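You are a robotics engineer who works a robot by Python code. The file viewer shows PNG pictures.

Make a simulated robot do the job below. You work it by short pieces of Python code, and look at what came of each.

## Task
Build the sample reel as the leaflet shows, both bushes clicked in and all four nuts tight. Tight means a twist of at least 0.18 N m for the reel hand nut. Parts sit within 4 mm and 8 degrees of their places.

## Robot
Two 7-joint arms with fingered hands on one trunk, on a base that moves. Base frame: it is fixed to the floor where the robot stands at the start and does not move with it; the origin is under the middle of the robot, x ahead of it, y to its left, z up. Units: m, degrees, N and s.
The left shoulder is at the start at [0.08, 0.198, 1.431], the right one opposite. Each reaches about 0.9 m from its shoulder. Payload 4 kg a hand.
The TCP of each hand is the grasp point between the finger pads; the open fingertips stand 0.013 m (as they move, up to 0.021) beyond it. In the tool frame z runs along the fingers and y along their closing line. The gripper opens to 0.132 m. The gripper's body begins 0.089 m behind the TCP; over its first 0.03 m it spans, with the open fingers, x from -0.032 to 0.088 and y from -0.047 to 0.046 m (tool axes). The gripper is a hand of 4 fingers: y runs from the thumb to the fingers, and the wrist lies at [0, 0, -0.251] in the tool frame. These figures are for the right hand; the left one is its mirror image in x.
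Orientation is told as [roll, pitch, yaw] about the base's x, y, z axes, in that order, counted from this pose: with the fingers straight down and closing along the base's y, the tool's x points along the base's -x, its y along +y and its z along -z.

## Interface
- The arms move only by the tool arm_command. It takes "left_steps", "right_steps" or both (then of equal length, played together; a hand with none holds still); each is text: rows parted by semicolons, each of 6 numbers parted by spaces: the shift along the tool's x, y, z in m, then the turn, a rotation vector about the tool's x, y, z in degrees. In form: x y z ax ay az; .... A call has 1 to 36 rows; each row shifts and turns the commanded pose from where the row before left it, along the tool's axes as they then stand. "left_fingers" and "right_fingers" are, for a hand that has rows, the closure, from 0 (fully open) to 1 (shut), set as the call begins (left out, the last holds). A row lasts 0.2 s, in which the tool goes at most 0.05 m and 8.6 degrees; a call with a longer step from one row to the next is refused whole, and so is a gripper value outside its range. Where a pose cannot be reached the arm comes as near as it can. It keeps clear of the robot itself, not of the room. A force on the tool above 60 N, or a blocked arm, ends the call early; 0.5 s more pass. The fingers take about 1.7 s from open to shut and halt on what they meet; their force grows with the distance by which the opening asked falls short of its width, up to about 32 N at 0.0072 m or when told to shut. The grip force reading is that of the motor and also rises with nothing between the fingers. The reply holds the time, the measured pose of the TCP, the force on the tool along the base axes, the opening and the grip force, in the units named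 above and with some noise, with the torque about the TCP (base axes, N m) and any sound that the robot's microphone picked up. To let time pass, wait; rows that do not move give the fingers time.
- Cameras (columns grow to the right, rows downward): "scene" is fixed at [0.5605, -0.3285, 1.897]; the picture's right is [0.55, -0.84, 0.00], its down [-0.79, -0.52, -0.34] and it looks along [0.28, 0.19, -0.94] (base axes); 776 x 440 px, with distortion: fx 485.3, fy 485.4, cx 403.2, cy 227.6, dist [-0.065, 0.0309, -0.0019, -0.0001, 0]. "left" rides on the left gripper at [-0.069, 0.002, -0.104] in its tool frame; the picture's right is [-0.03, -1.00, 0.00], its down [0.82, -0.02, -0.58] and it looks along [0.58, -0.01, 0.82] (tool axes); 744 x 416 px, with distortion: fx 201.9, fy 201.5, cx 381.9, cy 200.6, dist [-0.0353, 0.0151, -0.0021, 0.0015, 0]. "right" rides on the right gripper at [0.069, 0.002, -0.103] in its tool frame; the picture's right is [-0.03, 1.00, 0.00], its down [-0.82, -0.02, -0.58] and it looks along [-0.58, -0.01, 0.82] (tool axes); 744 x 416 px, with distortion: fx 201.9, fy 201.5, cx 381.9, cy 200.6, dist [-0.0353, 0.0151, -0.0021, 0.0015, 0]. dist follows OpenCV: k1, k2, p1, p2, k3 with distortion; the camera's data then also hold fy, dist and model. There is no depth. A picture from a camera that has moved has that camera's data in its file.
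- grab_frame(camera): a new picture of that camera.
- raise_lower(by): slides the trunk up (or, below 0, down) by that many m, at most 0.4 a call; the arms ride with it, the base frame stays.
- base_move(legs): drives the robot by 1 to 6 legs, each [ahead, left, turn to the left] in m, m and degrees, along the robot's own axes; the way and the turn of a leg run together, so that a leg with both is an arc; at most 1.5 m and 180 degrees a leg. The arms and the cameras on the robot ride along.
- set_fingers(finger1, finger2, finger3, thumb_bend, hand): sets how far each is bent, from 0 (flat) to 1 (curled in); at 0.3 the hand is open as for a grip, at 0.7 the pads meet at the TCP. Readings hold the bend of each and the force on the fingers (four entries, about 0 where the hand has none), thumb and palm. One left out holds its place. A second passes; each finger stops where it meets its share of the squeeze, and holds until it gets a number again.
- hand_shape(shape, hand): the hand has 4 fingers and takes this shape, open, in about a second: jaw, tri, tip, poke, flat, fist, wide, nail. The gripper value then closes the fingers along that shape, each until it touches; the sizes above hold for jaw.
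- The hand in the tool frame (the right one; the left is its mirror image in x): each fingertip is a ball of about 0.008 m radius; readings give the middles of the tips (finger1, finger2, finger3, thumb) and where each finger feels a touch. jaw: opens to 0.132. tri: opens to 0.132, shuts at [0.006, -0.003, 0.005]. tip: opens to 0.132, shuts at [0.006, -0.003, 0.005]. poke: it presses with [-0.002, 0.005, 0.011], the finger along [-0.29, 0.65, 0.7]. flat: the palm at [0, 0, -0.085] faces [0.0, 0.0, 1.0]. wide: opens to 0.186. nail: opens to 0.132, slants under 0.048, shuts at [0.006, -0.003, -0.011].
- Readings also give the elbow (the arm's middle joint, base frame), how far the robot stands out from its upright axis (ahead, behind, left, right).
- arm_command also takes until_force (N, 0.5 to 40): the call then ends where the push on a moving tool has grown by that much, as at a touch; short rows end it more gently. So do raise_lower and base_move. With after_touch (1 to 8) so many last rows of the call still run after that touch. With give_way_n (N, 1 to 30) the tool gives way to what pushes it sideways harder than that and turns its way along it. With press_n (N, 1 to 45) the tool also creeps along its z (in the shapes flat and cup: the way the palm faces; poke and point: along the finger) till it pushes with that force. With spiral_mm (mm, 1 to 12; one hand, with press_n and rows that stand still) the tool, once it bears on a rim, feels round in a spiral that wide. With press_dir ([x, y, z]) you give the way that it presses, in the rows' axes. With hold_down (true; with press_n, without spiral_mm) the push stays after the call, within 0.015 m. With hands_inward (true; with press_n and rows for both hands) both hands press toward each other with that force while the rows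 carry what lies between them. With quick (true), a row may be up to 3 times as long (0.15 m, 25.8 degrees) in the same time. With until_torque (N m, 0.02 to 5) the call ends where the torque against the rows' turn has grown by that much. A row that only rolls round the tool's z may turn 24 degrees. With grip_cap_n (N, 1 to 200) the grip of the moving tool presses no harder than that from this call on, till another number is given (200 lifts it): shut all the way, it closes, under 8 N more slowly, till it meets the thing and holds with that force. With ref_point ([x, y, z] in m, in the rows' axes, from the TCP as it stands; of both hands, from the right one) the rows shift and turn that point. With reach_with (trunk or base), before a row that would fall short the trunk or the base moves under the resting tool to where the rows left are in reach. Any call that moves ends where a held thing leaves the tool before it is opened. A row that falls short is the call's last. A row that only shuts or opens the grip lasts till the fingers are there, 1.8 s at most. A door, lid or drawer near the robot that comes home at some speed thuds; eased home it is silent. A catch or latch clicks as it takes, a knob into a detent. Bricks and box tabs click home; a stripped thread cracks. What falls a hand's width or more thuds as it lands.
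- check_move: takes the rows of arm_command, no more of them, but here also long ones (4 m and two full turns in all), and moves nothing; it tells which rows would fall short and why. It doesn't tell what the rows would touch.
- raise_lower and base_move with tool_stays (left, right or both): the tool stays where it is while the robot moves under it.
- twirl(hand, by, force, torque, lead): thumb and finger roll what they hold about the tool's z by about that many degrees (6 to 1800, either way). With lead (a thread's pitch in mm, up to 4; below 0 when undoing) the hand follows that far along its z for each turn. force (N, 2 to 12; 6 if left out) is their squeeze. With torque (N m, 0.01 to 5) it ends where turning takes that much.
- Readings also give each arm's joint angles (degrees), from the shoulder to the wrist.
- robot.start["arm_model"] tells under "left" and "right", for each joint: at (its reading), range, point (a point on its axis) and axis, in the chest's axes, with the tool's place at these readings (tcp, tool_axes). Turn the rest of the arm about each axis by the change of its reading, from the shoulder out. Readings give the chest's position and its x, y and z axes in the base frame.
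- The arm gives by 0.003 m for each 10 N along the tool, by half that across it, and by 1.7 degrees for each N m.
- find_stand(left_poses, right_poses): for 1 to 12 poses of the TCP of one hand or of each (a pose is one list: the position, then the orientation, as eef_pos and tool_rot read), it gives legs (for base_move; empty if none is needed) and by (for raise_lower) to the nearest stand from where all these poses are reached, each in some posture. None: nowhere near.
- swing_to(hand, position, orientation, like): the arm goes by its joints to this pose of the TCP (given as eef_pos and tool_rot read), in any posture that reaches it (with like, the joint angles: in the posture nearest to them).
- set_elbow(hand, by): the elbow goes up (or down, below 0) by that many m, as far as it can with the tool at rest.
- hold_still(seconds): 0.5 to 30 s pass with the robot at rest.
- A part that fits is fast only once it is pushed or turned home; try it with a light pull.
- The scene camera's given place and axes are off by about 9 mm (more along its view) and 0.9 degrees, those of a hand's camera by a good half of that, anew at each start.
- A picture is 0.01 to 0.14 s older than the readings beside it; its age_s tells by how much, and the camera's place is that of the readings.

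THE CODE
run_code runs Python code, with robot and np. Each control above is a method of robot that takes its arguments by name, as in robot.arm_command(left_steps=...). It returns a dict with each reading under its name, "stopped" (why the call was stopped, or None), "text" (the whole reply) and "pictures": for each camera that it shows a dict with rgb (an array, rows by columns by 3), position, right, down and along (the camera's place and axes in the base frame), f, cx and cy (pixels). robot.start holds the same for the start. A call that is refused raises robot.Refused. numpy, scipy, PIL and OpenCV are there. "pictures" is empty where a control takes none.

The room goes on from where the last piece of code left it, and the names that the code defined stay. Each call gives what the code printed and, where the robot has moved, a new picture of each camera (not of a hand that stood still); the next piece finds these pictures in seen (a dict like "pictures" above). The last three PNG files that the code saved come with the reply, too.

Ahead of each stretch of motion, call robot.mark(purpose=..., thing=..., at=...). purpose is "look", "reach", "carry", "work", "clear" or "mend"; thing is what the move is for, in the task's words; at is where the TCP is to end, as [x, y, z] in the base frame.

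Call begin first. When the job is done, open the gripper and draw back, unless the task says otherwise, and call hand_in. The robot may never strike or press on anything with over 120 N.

Request:
begin()

```text
The code runs in /workdir/runs/start0.
clock: 0.0
left_eef_pos: [0.4249, 0.1745, 0.9862]
left_tool_rot: [0.0, 0.0, 0.1]
left_contact_force: [0.4, -0.2, 0.1]
left_moment: [0.04, -0.01, -0.03]
left_grip_width: 0.1319
left_gripper_force: 0.1
left_shape: jaw
left_bend: [0.3, 0.3, 0.3, 0.3]
left_finger forces: [0.0, 0.0, 0.1, 0.0, 0.0, 0.1]
left_fingertips: [[-0.0179, 0.0735, 0.0049], [0.0183, 0.0735, 0.0046], [0.0186, -0.074, 0.0046], [-0.0188, -0.0744, 0.0049]]
left_joint angles: [-3.9, -23.4, 54.1, 82.7, 118.4, 149.7, -147.7]
left_elbow: [0.1291, 0.1936, 1.1515]
right_eef_pos: [0.3793, -0.2602, 1.0388]
right_tool_rot: [0.0, -0.1, 0.0]
right_contact_force: [-0.1, 1.0, 0.8]
right_moment: [-0.01, 0.01, 0.01]
right_grip_width: 0.132
right_gripper_force: 0.0
right_shape: jaw
right_bend: [0.3, 0.3, 0.3, 0.3]
right_finger forces: [0.0, 0.0, 0.0, 0.0, 0.0, 0.1]
right_fingertips: [[0.0176, 0.0745, 0.0056], [-0.0186, 0.0742, 0.0052], [-0.019, -0.0737, 0.0052], [0.0188, -0.0737, 0.0053]]
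right_joint angles: [11.7, -39.7, 73.8, 83.4, 108.3, 161.3, 6.6]
right_elbow: [0.0973, -0.2032, 1.1834]
trunk travel left (down, up): [-0.84, 0.0]
robot x, y, heading: [0.0006, -0.0031, -0.1]
stands out: [0.52, 0.275, 0.275, 0.342]
chest position: [0.0015, 0.0003, 1.4312]
chest axes: [[1.0, 0.0, -0.0013], [0.0, 1.0, 0.0002], [0.0013, -0.0002, 1.0]]
at 0 s; pictures: scene, right, left
```

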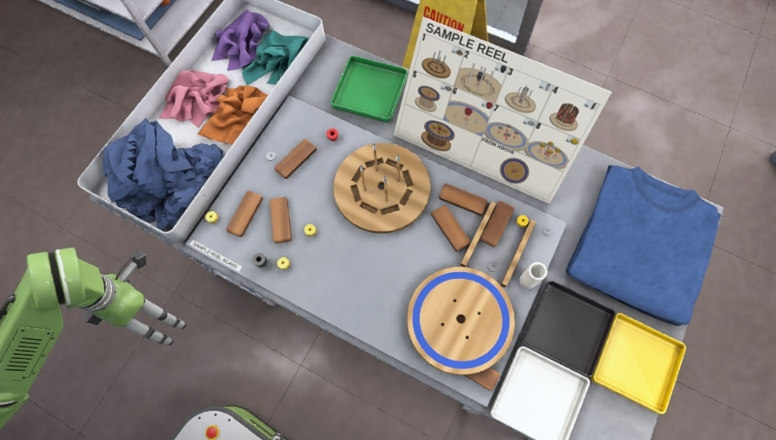

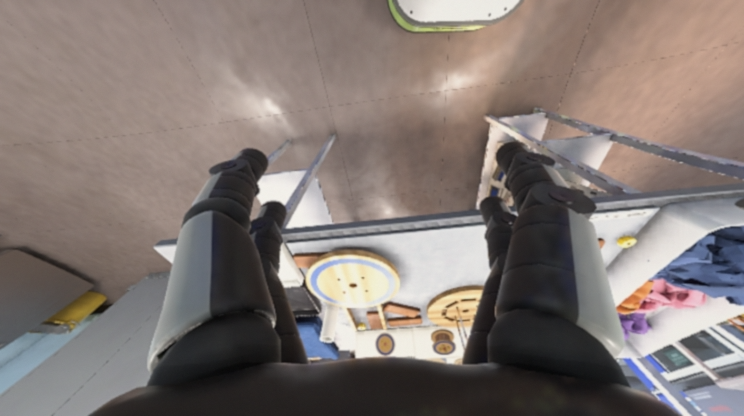

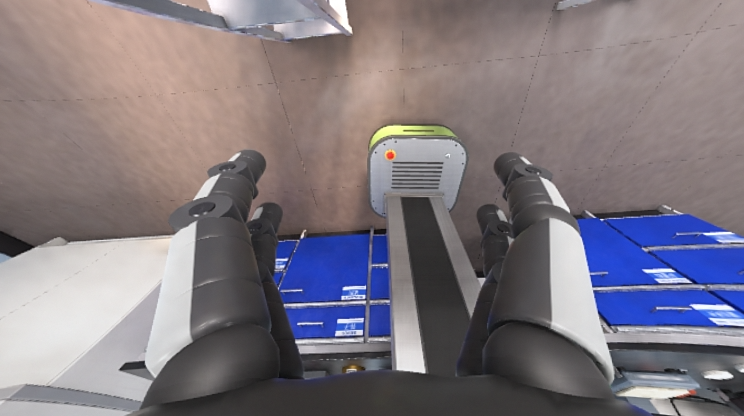

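```python
from PIL import Image
import cv2, os
print(os.getcwd())
st=robot.start
print(st.keys())
for k,v in st['pictures'].items():
    print(k,{a:b for a,b in v.items() if a!='rgb'})
print(st['arm_model'])
sc=st['pictures']['scene']['rgb']
def crop(img,x0,y0,x1,y1,s,name):
    im=Image.fromarray(np.asarray(img,dtype=np.uint8)).crop((x0,y0,x1,y1)).resize((int((x1-x0)*s),int((y1-y0)*s)),Image.BICUBIC); im.save(name); return im
crop(sc,385,10,620,210,6,'leaf.png')
crop(sc,180,90,440,300,5,'a.png')
crop(sc,380,170,580,410,5,'b.png')
```

```text
/workdir/runs/start0
dict_keys(['stopped', 'text', 'clock', 'left_eef_pos', 'left_tool_rot', 'left_contact_force', 'left_moment', 'left_grip_width', 'left_gripper_force', 'left_shape', 'left_bend', 'left_finger forces', 'left_fingertips', 'left_joint angles', 'left_elbow', 'right_eef_pos', 'right_tool_rot', 'right_contact_force', 'right_moment', 'right_grip_width', 'right_gripper_force', 'right_shape', 'right_bend', 'right_finger forces', 'right_fingertips', 'right_joint angles', 'right_elbow', 'trunk travel left (down, up)', 'robot x, y, heading', 'stands out', 'chest position', 'chest axes', 'pictures', 'arm_model'])
scene {'position': array([ 0.5605, -0.3285,  1.897 ]), 'right': array([ 0.5497, -0.8354,  0.    ]), 'down': array([-0.7856, -0.5169, -0.3402]), 'along': array([ 0.2842,  0.187 , -0.9404]), 'f': 485.3, 'cx': 403.2, 'cy': 227.6, 'fy': 485.4, 'dist': array([-0.065 ,  0.0309, -0.0019, -0.0001,  0.    ]), 'model': 'radial', 'age_s': 0.136}
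right {'position': array([ 0.3086, -0.2573,  1.1434]), 'right': array([ 2.550e-02,  9.997e-01, -3.000e-04]), 'down': array([ 0.8165, -0.0205,  0.5769]), 'along': array([ 0.5767, -0.015 , -0.8168]), 'f': 201.9, 'cx': 381.9, 'cy': 200.6, 'fy': 201.5, 'dist': array([-0.0353,  0.0151, -0.0021,  0.0015,  0.    ]), 'model': 'radial', 'age_s': 0.105}
left {'position': array([0.494 , 0.175 , 1.0897]), 'right': array([ 2.470e-02, -9.997e-01, -9.000e-04]), 'down': array([-0.8152, -0.0206,  0.5787]), 'along': array([-0.5785, -0.0136, -0.8155]), 'f': 201.9, 'cx': 381.9, 'cy': 200.6, 'fy': 201.5, 'dist': array([-0.0353,  0.0151, -0.0021,  0.0015,  0.    ]), 'model': 'radial', 'age_s': 0.135}
{'left': {'at': [-3.9, -23.44, 54.13, 82.74, 118.42, 149.71, -147.69], 'range': [[-107.0, 107.0], [-66.0, 124.0], [-26.0, 95.0], [2.0, 147.0], [-164.0, 164.0], [-164.0, 164.0], [-172.0, 172.0]], 'point': [[0.078, 0.1978, 0.1003], [0.0782, 0.1978, 0.0002], [0.0117, 0.2023, -0.154], [0.1283, 0.1943, -0.2798], [0.232, 0.1873, -0.2739], [0.4218, 0.1743, -0.1912], [0.4219, 0.1743, -0.2612]], 'axis': [[-0.0013, 0.0002, 1.0], [-0.068, -0.9977, 0.0001], [-0.068, -0.9977, 0.0001], [-0.068, -0.9977, 0.0001], [-0.9149, 0.0623, -0.3988], [-0.7326, 0.463, 0.4989], [-0.0017, 0.0002, 1.0]], 'slides': [False, False, False, False, False, False, False], 'tcp': [0.4222, 0.1743, -0.4425], 'tool_axes': [[-1.0, 0.0001, -0.0017], [0.0001, 1.0, -0.0002], [0.0017, -0.0002, -1.0]]}, 'right': {'at': [11.69, -39.73, 73.77, 83.41, 108.26, 161.28, 6.57], 'range': [[-107.0, 107.0], [-66.0, 124.0], [-26.0, 95.0], [2.0, 147.0], [-164.0, 164.0], [-164.0, 164.0], [-172.0, 172.0]], 'point': [[0.078, -0.1973, 0.1003], [0.0782, -0.1973, 0.0003], [-0.0268, -0.1756, -0.129], [0.0946, -0.2007, -0.2479], [0.1957, -0.2216, -0.2347], [0.3759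, -0.2589, -0.1388], [0.3761, -0.2589, -0.2088]], 'axis': [[0.0013, -0.0002, -1.0], [-0.2025, -0.9793, -0.0001], [-0.2025, -0.9793, -0.0001], [-0.2025, -0.9793, -0.0001], [0.8684, -0.1797, 0.4622], [0.8615, 0.0989, -0.4981], [0.0025, 0.0, -1.0]], 'slides': [False, False, False, False, False, False, False], 'tcp': [0.3765, -0.2589, -0.3901], 'tool_axes': [[-1.0, 0.0001, -0.0025], [0.0001, 1.0, 0.0], [0.0025, 0.0, -1.0]]}}
at 0 s; pictures: leaf.png, a.png, b.png
```

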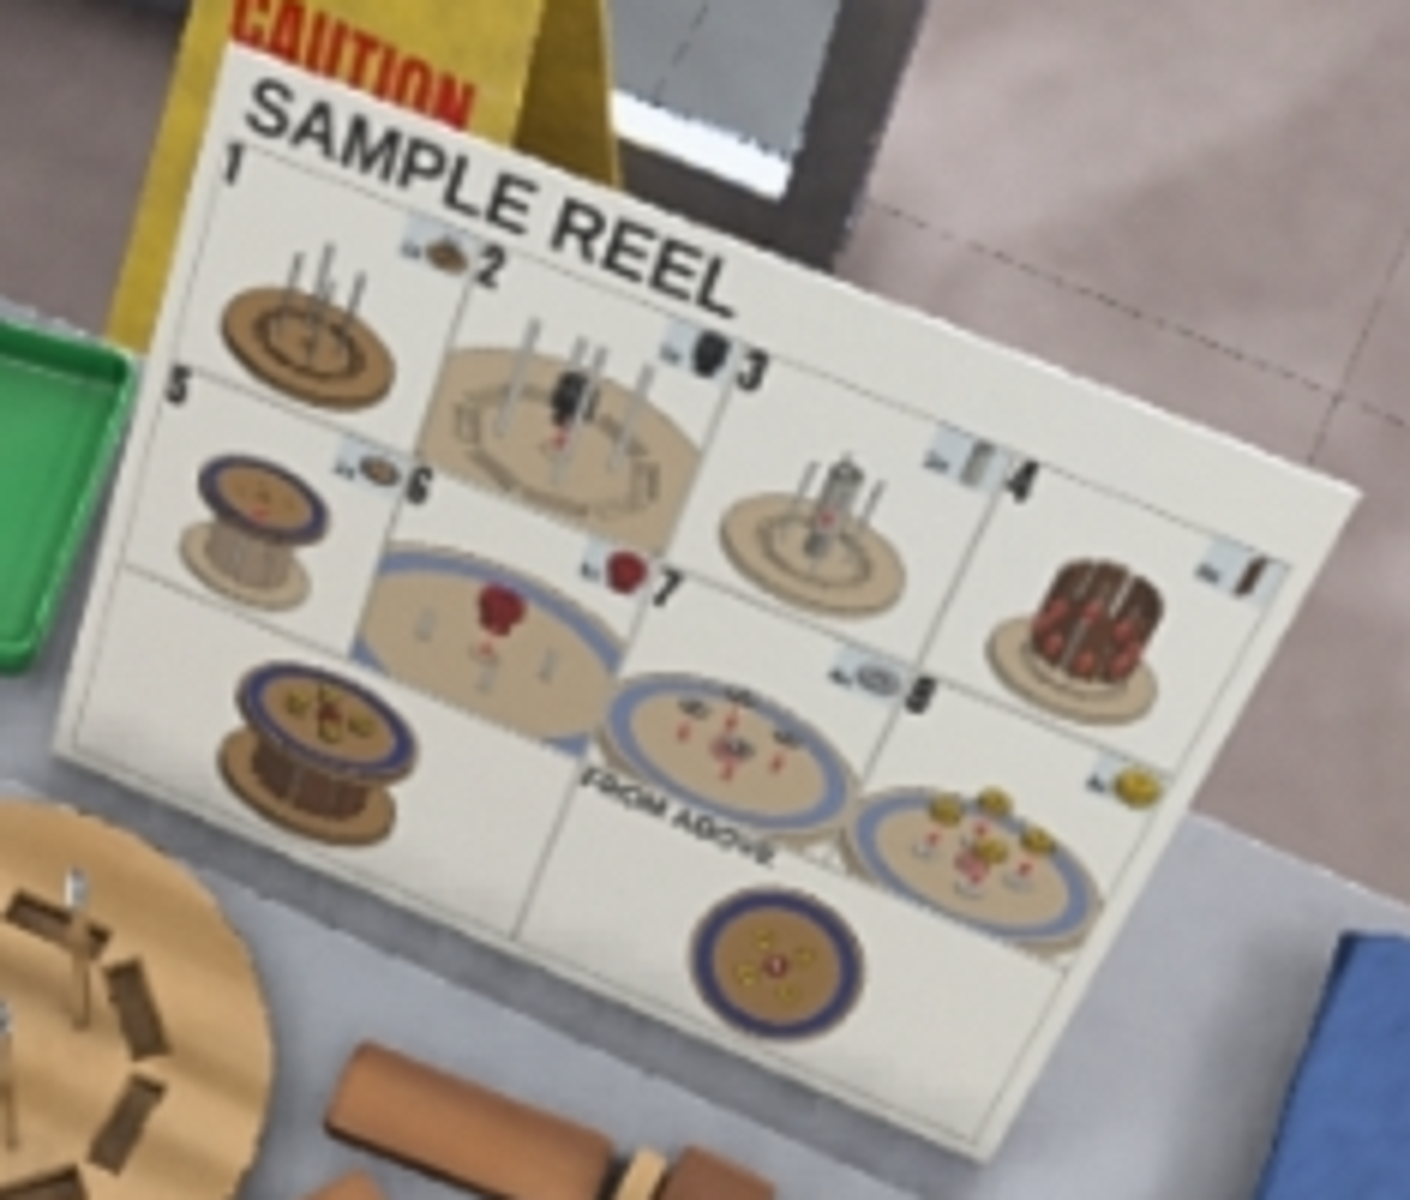

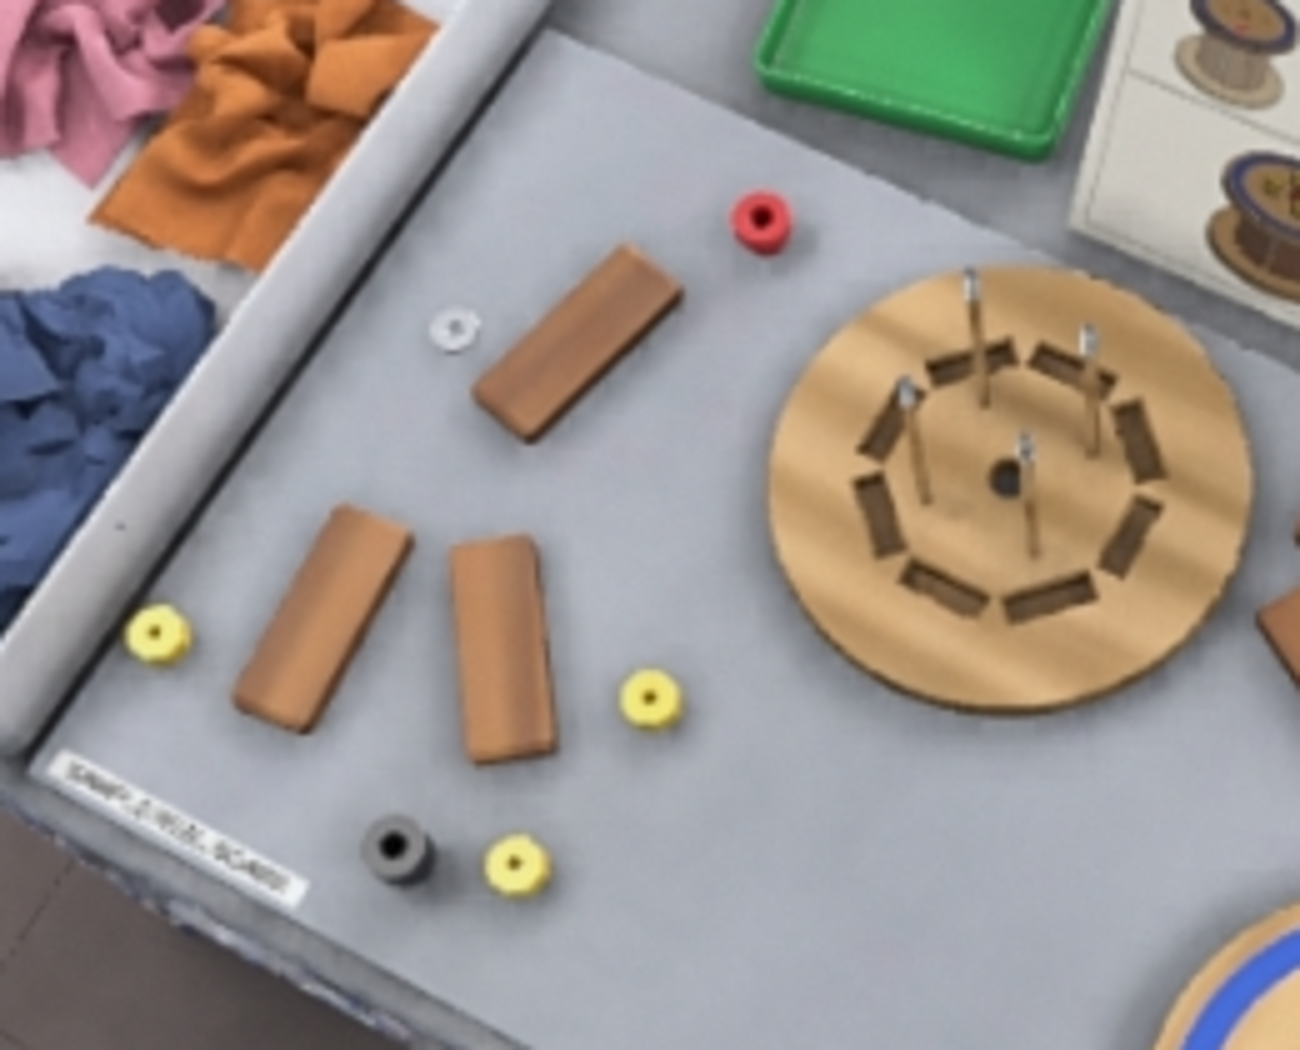

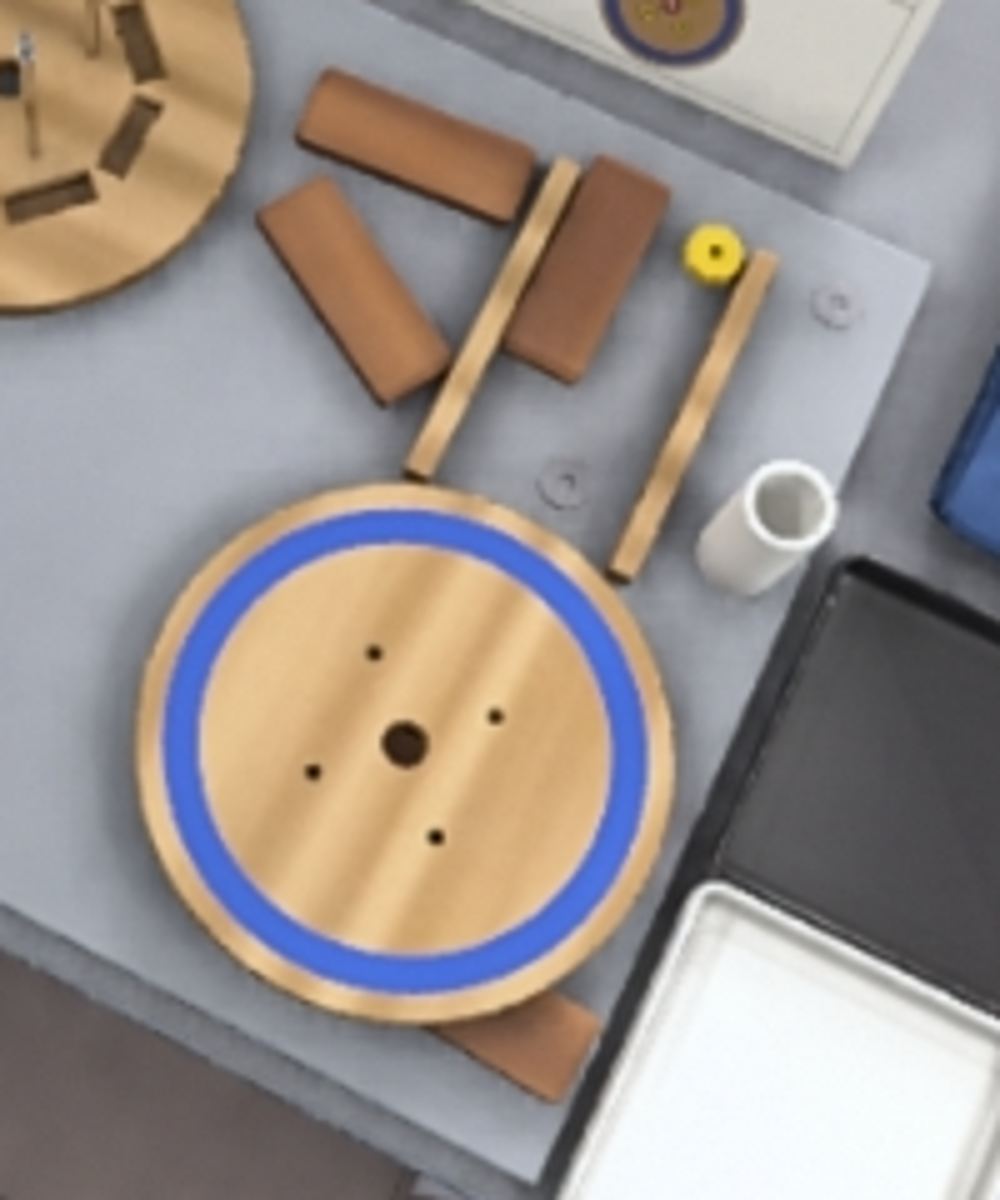

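```python
def grab(cam,n=1):
    ims=[];p=None
    for i in range(n):
        r=robot.grab_frame(camera=cam)
        p=r['pictures'][cam]; ims.append(p['rgb'].astype(float))
    p=dict(p); p['rgb']=np.clip(np.mean(ims,0),0,255); return p
import time
t=time.time()
S0=grab('scene',12); R0=grab('right',8)
print(time.time()-t)
r=robot.grab_frame(camera='scene'); print(r.keys(), r['text'])
crop(R0['rgb'],260,210,500,370,6,'a.png')
crop(R0['rgb'],480,180,744,370,5,'b.png')
crop(S0['rgb'],385,10,620,210,7,'leaf.png')
```

```text
11.003455638885498
dict_keys(['stopped', 'text', 'taken', 'pictures']) taken
at 0 s; pictures: a.png, b.png, leaf.png
```

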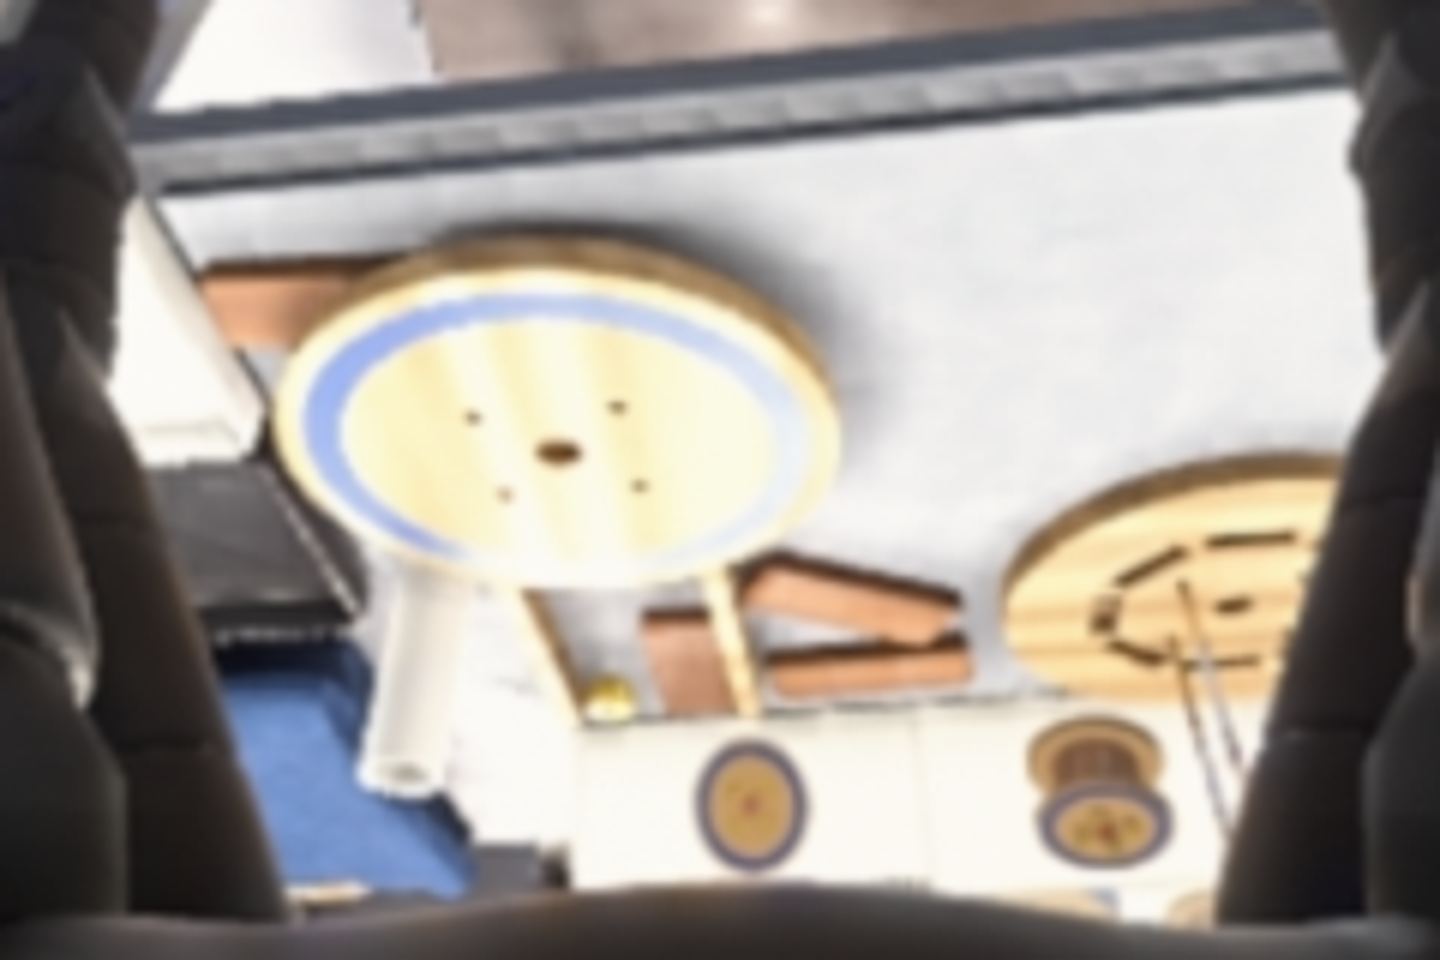

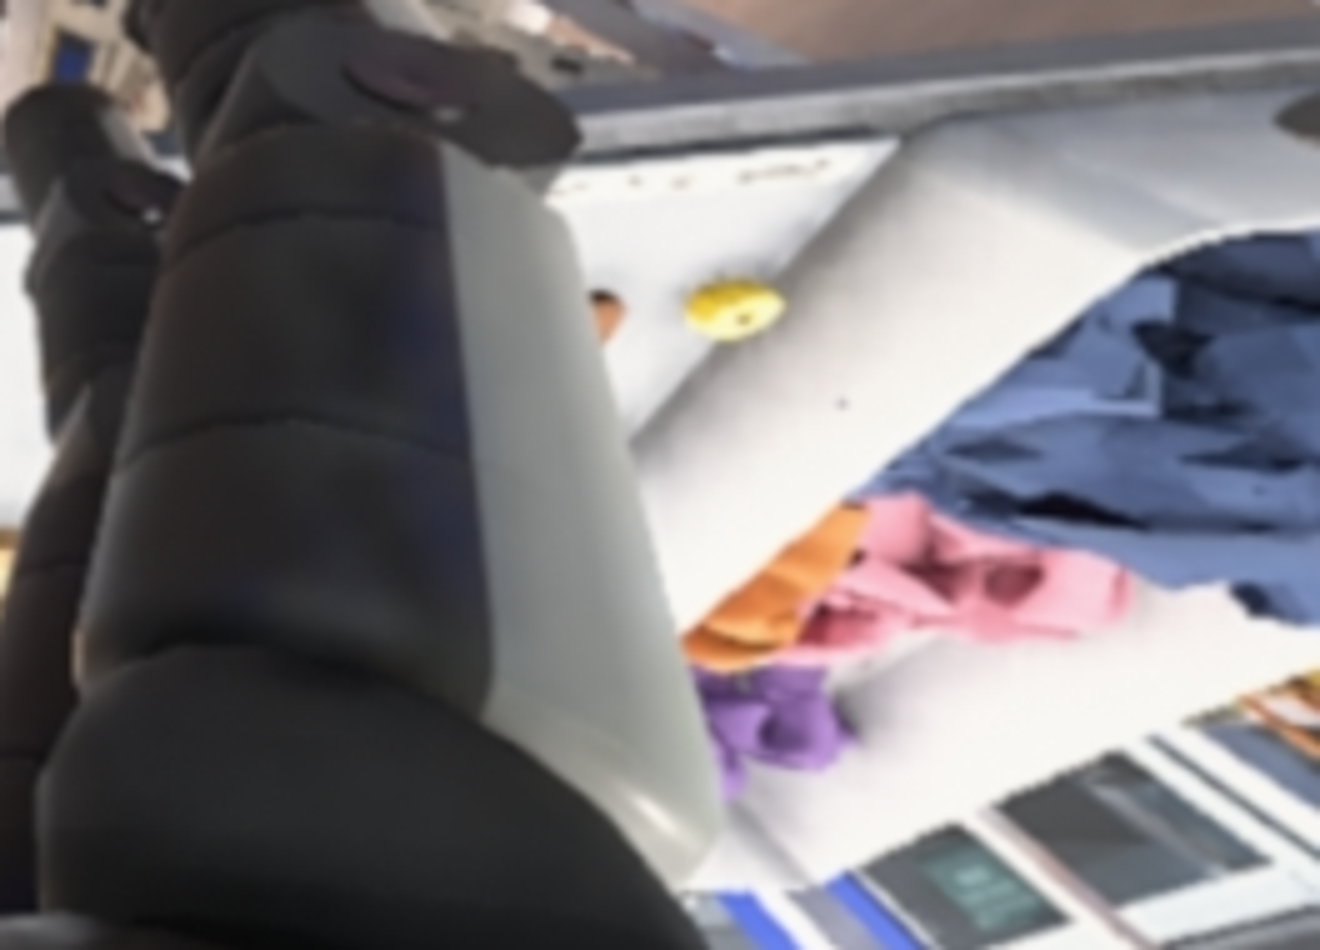

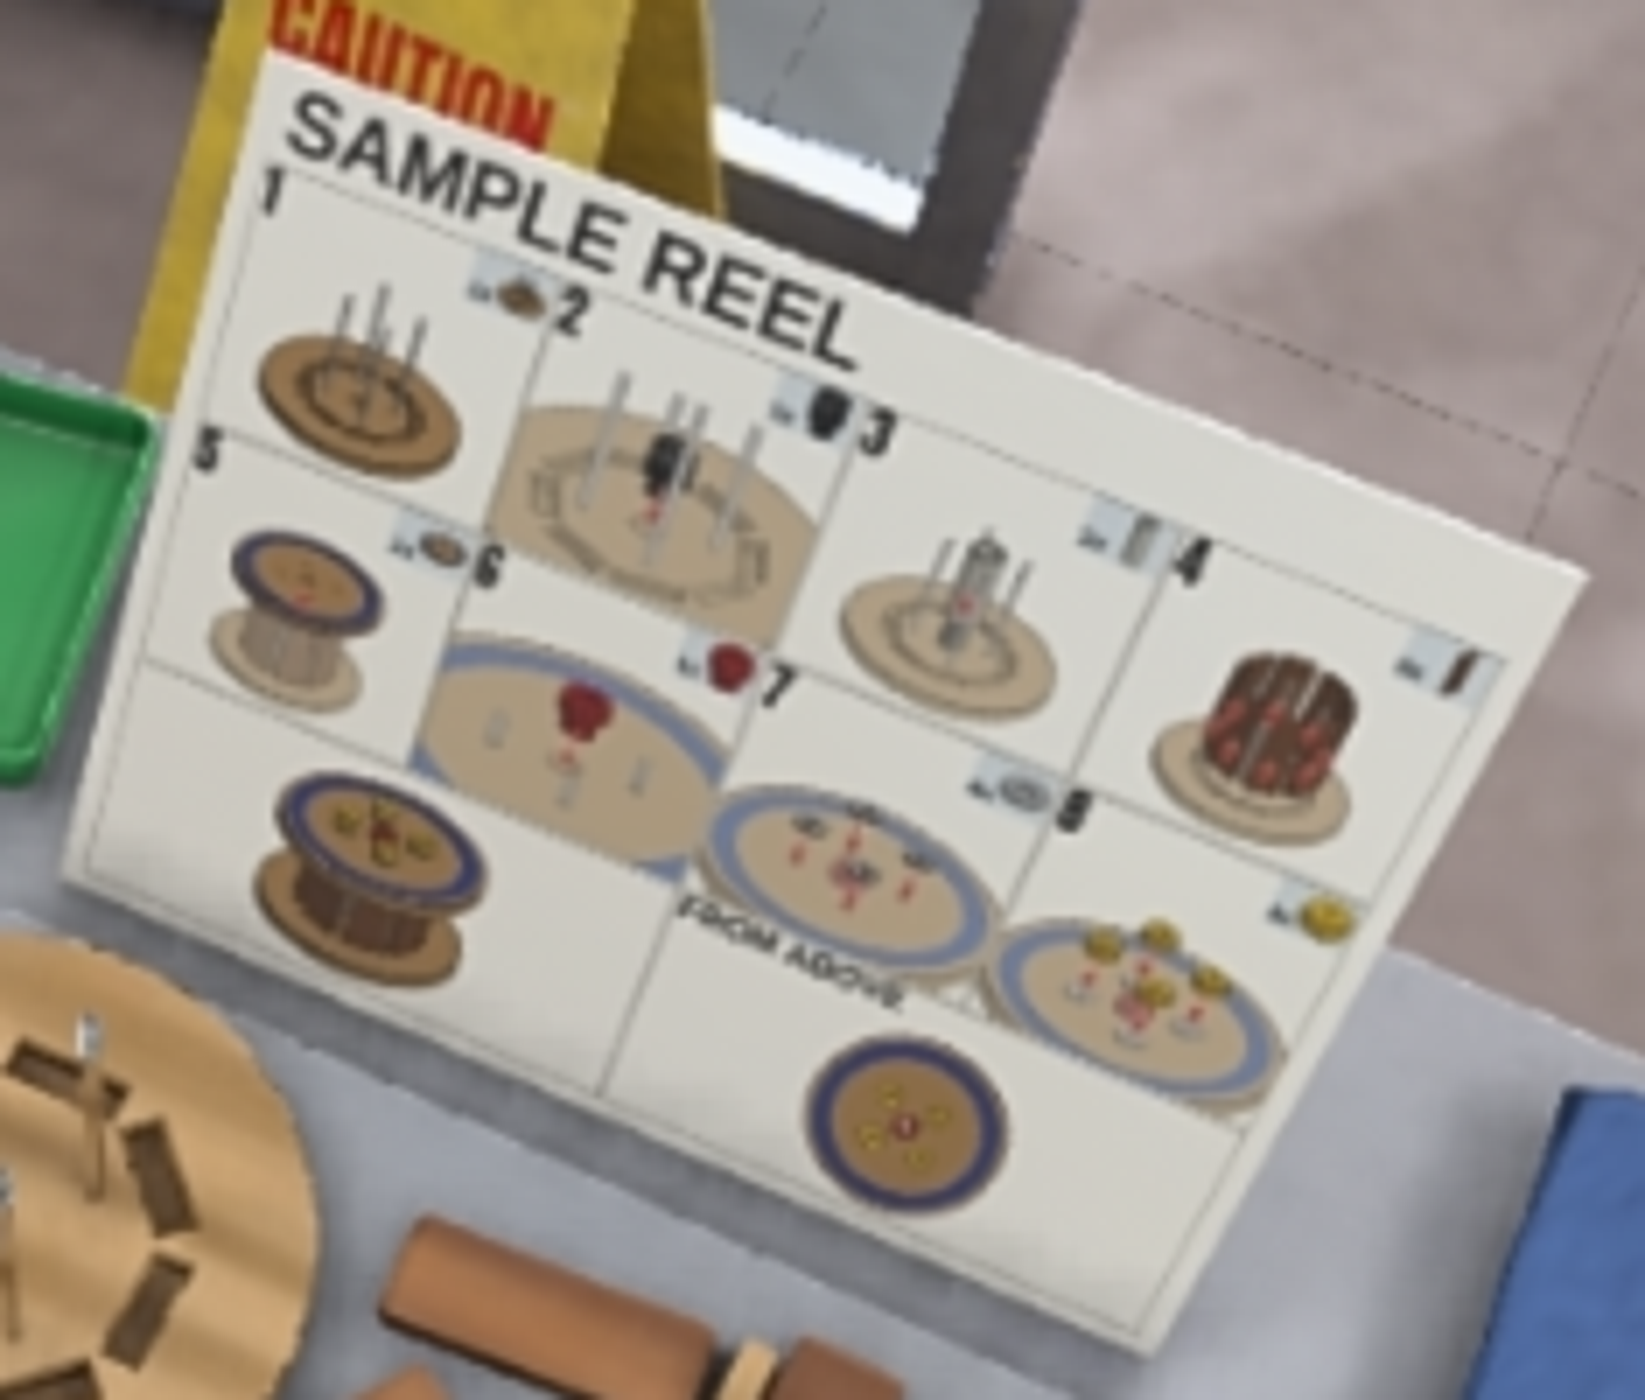

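```python
from scipy.spatial.transform import Rotation as Rot
from scipy.optimize import least_squares
np.set_printoptions(precision=4,suppress=True,linewidth=160)
def camR(p): 
    M=np.array([p['right'],p['down'],p['along']]).T
    u,s,vt=np.linalg.svd(M); return u@vt
def Kof(p): return np.array([[p['f'],0,p['cx']],[0,p['fy'],p['cy']],[0,0,1]])
def ray(p,uv):
    uv=np.array(uv,float).reshape(-1,1,2)
    n=cv2.undistortPointsIter(uv,Kof(p),np.array(p['dist']),None,None,(cv2.TERM_CRITERIA_COUNT|cv2.TERM_CRITERIA_EPS,50,1e-9)).reshape(-1,2)
    d=np.c_[n,np.ones(len(n))]@camR(p).T
    return d/np.linalg.norm(d,axis=1,keepdims=True)
def onz(p,uv,z):
    d=ray(p,uv); t=(z-p['position'][2])/d[:,2]
    o=p['position']+d*t[:,None]
    return o[0] if np.ndim(uv)==1 else o
def proj(p,X):
    X=np.array(X,float); one=X.ndim==1
    c=(X.reshape(-1,3)-p['position'])@camR(p)
    x=c[:,0]/c[:,2];y=c[:,1]/c[:,2]; k1,k2,p1,p2,k3=p['dist']
    r2=x*x+y*y; f=1+k1*r2+k2*r2**2+k3*r2**3
    xd=x*f+2*p1*x*y+p2*(r2+2*x*x); yd=y*f+p1*(r2+2*y*y)+2*p2*x*y
    o=np.c_[p['f']*xd+p['cx'],p['fy']*yd+p['cy']]
    return o[0] if one else o
def tri(obs):
    A=np.zeros((3,3));b=np.zeros(3)
    for p,uv in obs:
        d=ray(p,uv)[0]; M=np.eye(3)-np.outer(d,d); A+=M; b+=M@p['position']
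    X=np.linalg.solve(A,b)
    return X,[np.round(proj(p,X)-uv,1) for p,uv in obs]
def c2(x,y,x0,y0,s): return np.array([x0+(x+.5)/s-.5,y0+(y+.5)/s-.5])
sa=lambda x,y:c2(x,y,180,90,5); sb=lambda x,y:c2(x,y,380,170,5); ra=lambda x,y:c2(x,y,260,210,6); rb=lambda x,y:c2(x,y,480,180,5)
pairs={'topc':(sb(405,744),ra(559,452)),'h1':(sb(374,653),ra(640,486)),'h2':(sb(495,716),ra(505,494)),'h3':(sb(436,837),ra(472,416)),'h4':(sb(313,772),ra(618,407)),
'basec':(sa(1008,478),ra(1233,605)),'tube':(sb(790,506),ra(405,773)),'nutL':(sa(155,632),rb(743,318)),'nutR':(sb(715,251),ra(610,705)),'matcorner':(sb(538,1180),ra(160,197)),'rail1far':(sb(568,160),ra(750,715)),'rail2far':(sb(765,255),ra(575,722)),'rod':(sa(1035,557),ra(1183,582))}
for k,(a,b) in pairs.items(): print(k,tri([(S0,a),(R0,b)]))
```

```text
topc (array([ 0.7693, -0.3402,  0.8562]), [array([0.7, 0.7]), array([0.8, 0.1])])
h1 (array([ 0.7959, -0.3084,  0.8561]), [array([0.7, 0.6]), array([0.8, 0.1])])
h2 (array([ 0.8005, -0.3668,  0.8567]), [array([0.8, 0.8]), array([1. , 0.1])])
h3 (array([ 0.7423, -0.3721,  0.8568]), [array([0.8, 0.9]), array([1. , 0.2])])
h4 (array([ 0.7376, -0.3132,  0.8562]), [array([0.6, 0.6]), array([0.7, 0.1])])
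basec (array([ 0.9411, -0.0174,  0.841 ]), [array([0.8, 0.3]), array([0.7, 0. ])])
tube (array([ 0.93  , -0.4229,  0.918 ]), [array([0.6, 0.6]), array([0.6, 0.1])])
nutL (array([0.6542, 0.2773, 0.8395]), [array([-0.,  0.]), array([-0.1,  0. ])])
nutR (array([ 1.0487, -0.3439,  0.8406]), [array([1. , 0.8]), array([0.9, 0.1])])
matcorner (array([ 0.6482, -0.4834,  0.824 ]), [array([0.8, 1.4]), array([1.4, 0.4])])
rail1far (array([ 1.0483, -0.2642,  0.8466]), [array([1.2, 0.8]), array([1. , 0.1])])
rail2far (array([ 1.0573, -0.3643,  0.846 ]), [array([0.9, 0.8]), array([0.8, 0.1])])
rod (array([ 0.9135, -0.0501,  0.8423]), [array([0.3, 0.1]), array([0.2, 0. ])])
at 0 s; pictures: none, as the robot has not moved
```

```python
from PIL import ImageDraw
def ortho(p,z,xr,yr,res,name=None,grid=0.05,pts=None,gain=None):
    # picture up = +x, left = +y
    xs=np.arange(xr[1],xr[0],-res); ys=np.arange(yr[1],yr[0],-res)
    Y,X=np.meshgrid(ys,xs); P=np.c_[X.ravel(),Y.ravel(),np.full(X.size,z)]
    uv=proj(p,P).astype(np.float32).reshape(X.shape+(2,))
    behind=(((P-p['position'])@camR(p))[:,2]<0.01).reshape(X.shape); uv[behind]=-100
    im=cv2.remap(p['rgb'].astype(np.float32),uv[...,0],uv[...,1],cv2.INTER_CUBIC)
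    raw=im.copy()
    if gain: im=(im-gain[0])*255/(gain[1]-gain[0])
    im=Image.fromarray(np.clip(im,0,255).astype(np.uint8))
    d=ImageDraw.Draw(im)
    if grid:
        for x in np.arange(np.ceil(xr[0]/grid)*grid,xr[1],grid):
            r=(xr[1]-x)/res; d.line([(0,r),(12,r)],fill=(255,0,0)); d.text((14,r-5),'%.3f'%x,fill=(255,0,0))
            for y in np.arange(np.ceil(yr[0]/grid)*grid,yr[1],grid):
                c=(yr[1]-y)/res; d.line([(c-3,r),(c+3,r)],fill=(255,0,0)); d.line([(c,r-3),(c,r+3)],fill=(255,0,0))
        for y in np.arange(np.ceil(yr[0]/grid)*grid,yr[1],grid):
            c=(yr[1]-y)/res; d.line([(c,0),(c,12)],fill=(255,0,0)); d.text((c-12,14),'%.3f'%y,fill=(255,0,0))
    if pts is not None:
        for q in pts:
            q=np.array(q)
            if q.ndim==1:
                c=(yr[1]-q[1])/res; r=(xr[1]-q[0])/res; d.ellipse([c-2,r-2,c+2,r+2],outline=(0,255,0))
            else:
                d.line([((yr[1]-a[1])/res,(xr[1]-a[0])/res) for a in q],fill=(0,255,0))
    if name: im.save(name)
    return raw
ortho(S0,0.837,(0.55,1.25),(-0.56,0.42),0.0006,'a.png');
```

```text
at 0 s; pictures: a.png
```

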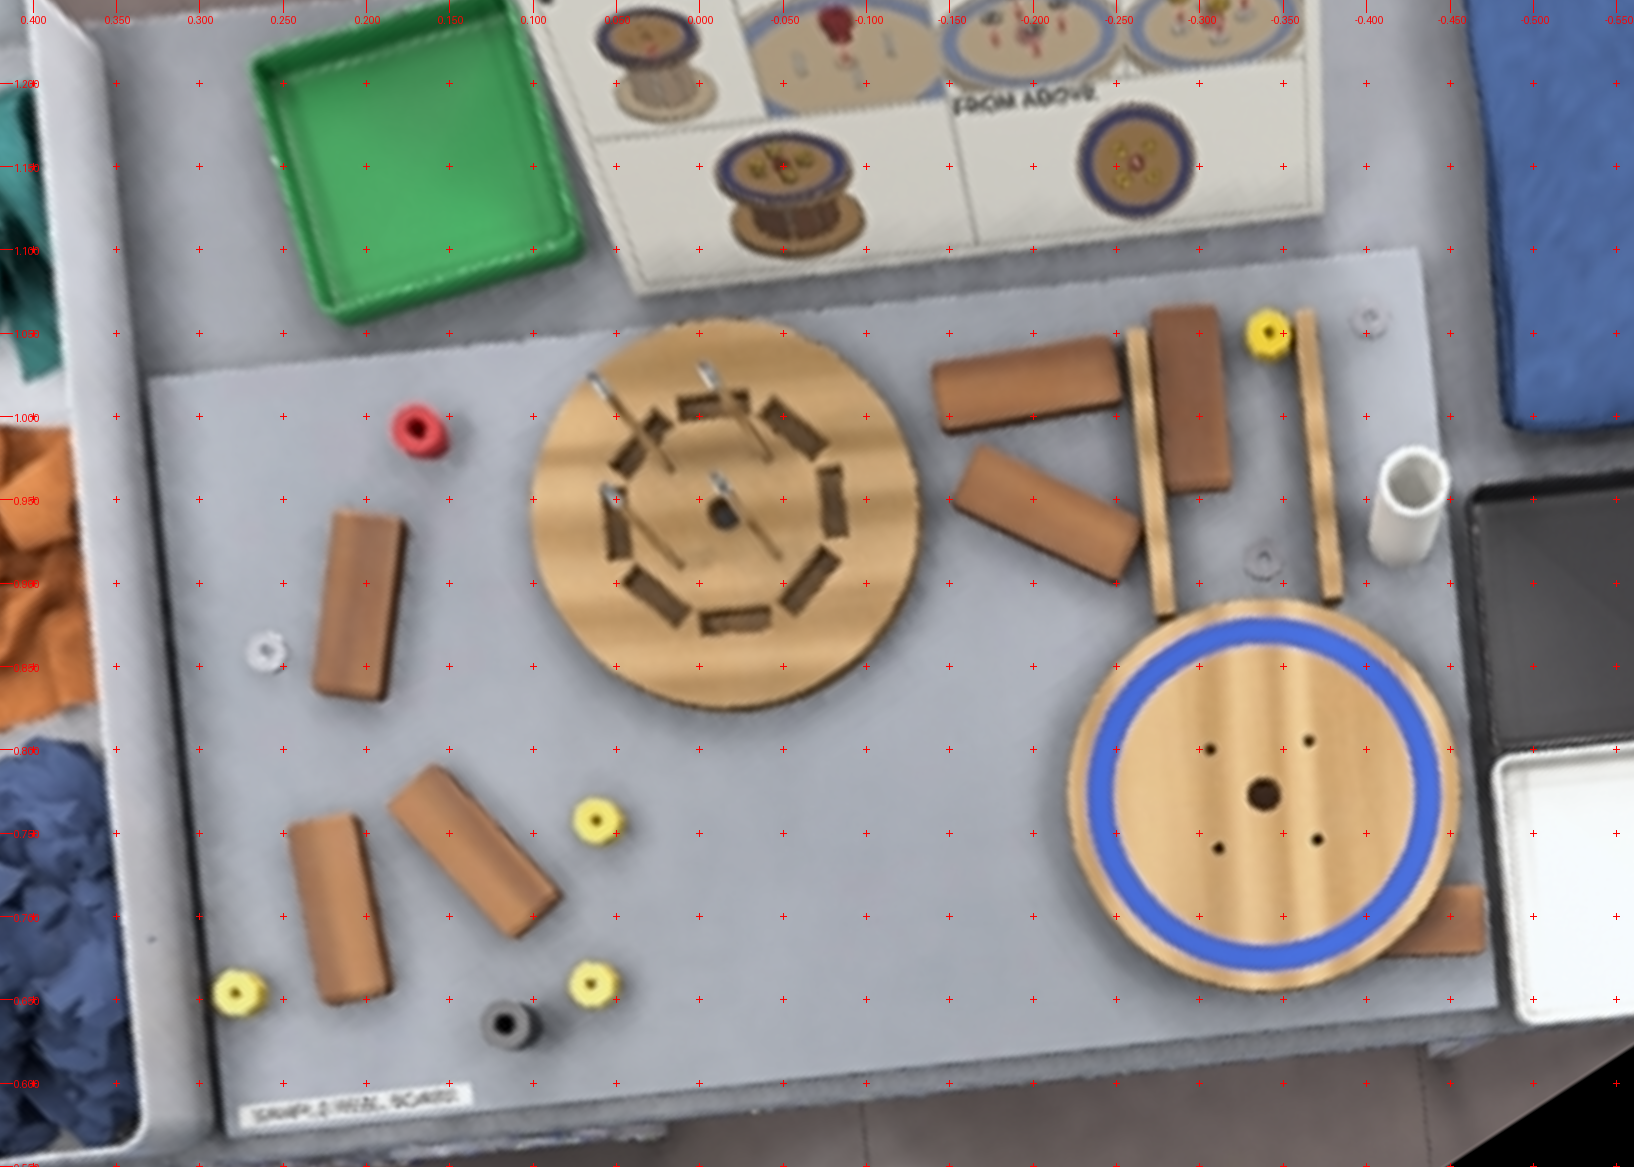

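```python
L0=grab('left',4)
crop(S0['rgb'],0,230,210,400,7,'a.png')
ortho(S0,0.827,(0.55,1.15),(-0.56,0.42),0.0006,'b.png',gain=(110,215));
crop(L0['rgb'],100,120,660,416,2.8,'c.png')
print(st['text'])
```

```text
clock: 0.0
left_eef_pos: [0.4249, 0.1745, 0.9862]
left_tool_rot: [0.0, 0.0, 0.1]
left_contact_force: [0.4, -0.2, 0.1]
left_moment: [0.04, -0.01, -0.03]
left_grip_width: 0.1319
left_gripper_force: 0.1
left_shape: jaw
left_bend: [0.3, 0.3, 0.3, 0.3]
left_finger forces: [0.0, 0.0, 0.1, 0.0, 0.0, 0.1]
left_fingertips: [[-0.0179, 0.0735, 0.0049], [0.0183, 0.0735, 0.0046], [0.0186, -0.074, 0.0046], [-0.0188, -0.0744, 0.0049]]
left_joint angles: [-3.9, -23.4, 54.1, 82.7, 118.4, 149.7, -147.7]
left_elbow: [0.1291, 0.1936, 1.1515]
right_eef_pos: [0.3793, -0.2602, 1.0388]
right_tool_rot: [0.0, -0.1, 0.0]
right_contact_force: [-0.1, 1.0, 0.8]
right_moment: [-0.01, 0.01, 0.01]
right_grip_width: 0.132
right_gripper_force: 0.0
right_shape: jaw
right_bend: [0.3, 0.3, 0.3, 0.3]
right_finger forces: [0.0, 0.0, 0.0, 0.0, 0.0, 0.1]
right_fingertips: [[0.0176, 0.0745, 0.0056], [-0.0186, 0.0742, 0.0052], [-0.019, -0.0737, 0.0052], [0.0188, -0.0737, 0.0053]]
right_joint angles: [11.7, -39.7, 73.8, 83.4, 108.3, 161.3, 6.6]
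right_elbow: [0.0973, -0.2032, 1.1834]
trunk travel left (down, up): [-0.84, 0.0]
robot x, y, heading: [0.0006, -0.0031, -0.1]
stands out: [0.52, 0.275, 0.275, 0.342]
chest position: [0.0015, 0.0003, 1.4312]
chest axes: [[1.0, 0.0, -0.0013], [0.0, 1.0, 0.0002], [0.0013, -0.0002, 1.0]]
at 0 s; pictures: a.png, b.png, c.png
```

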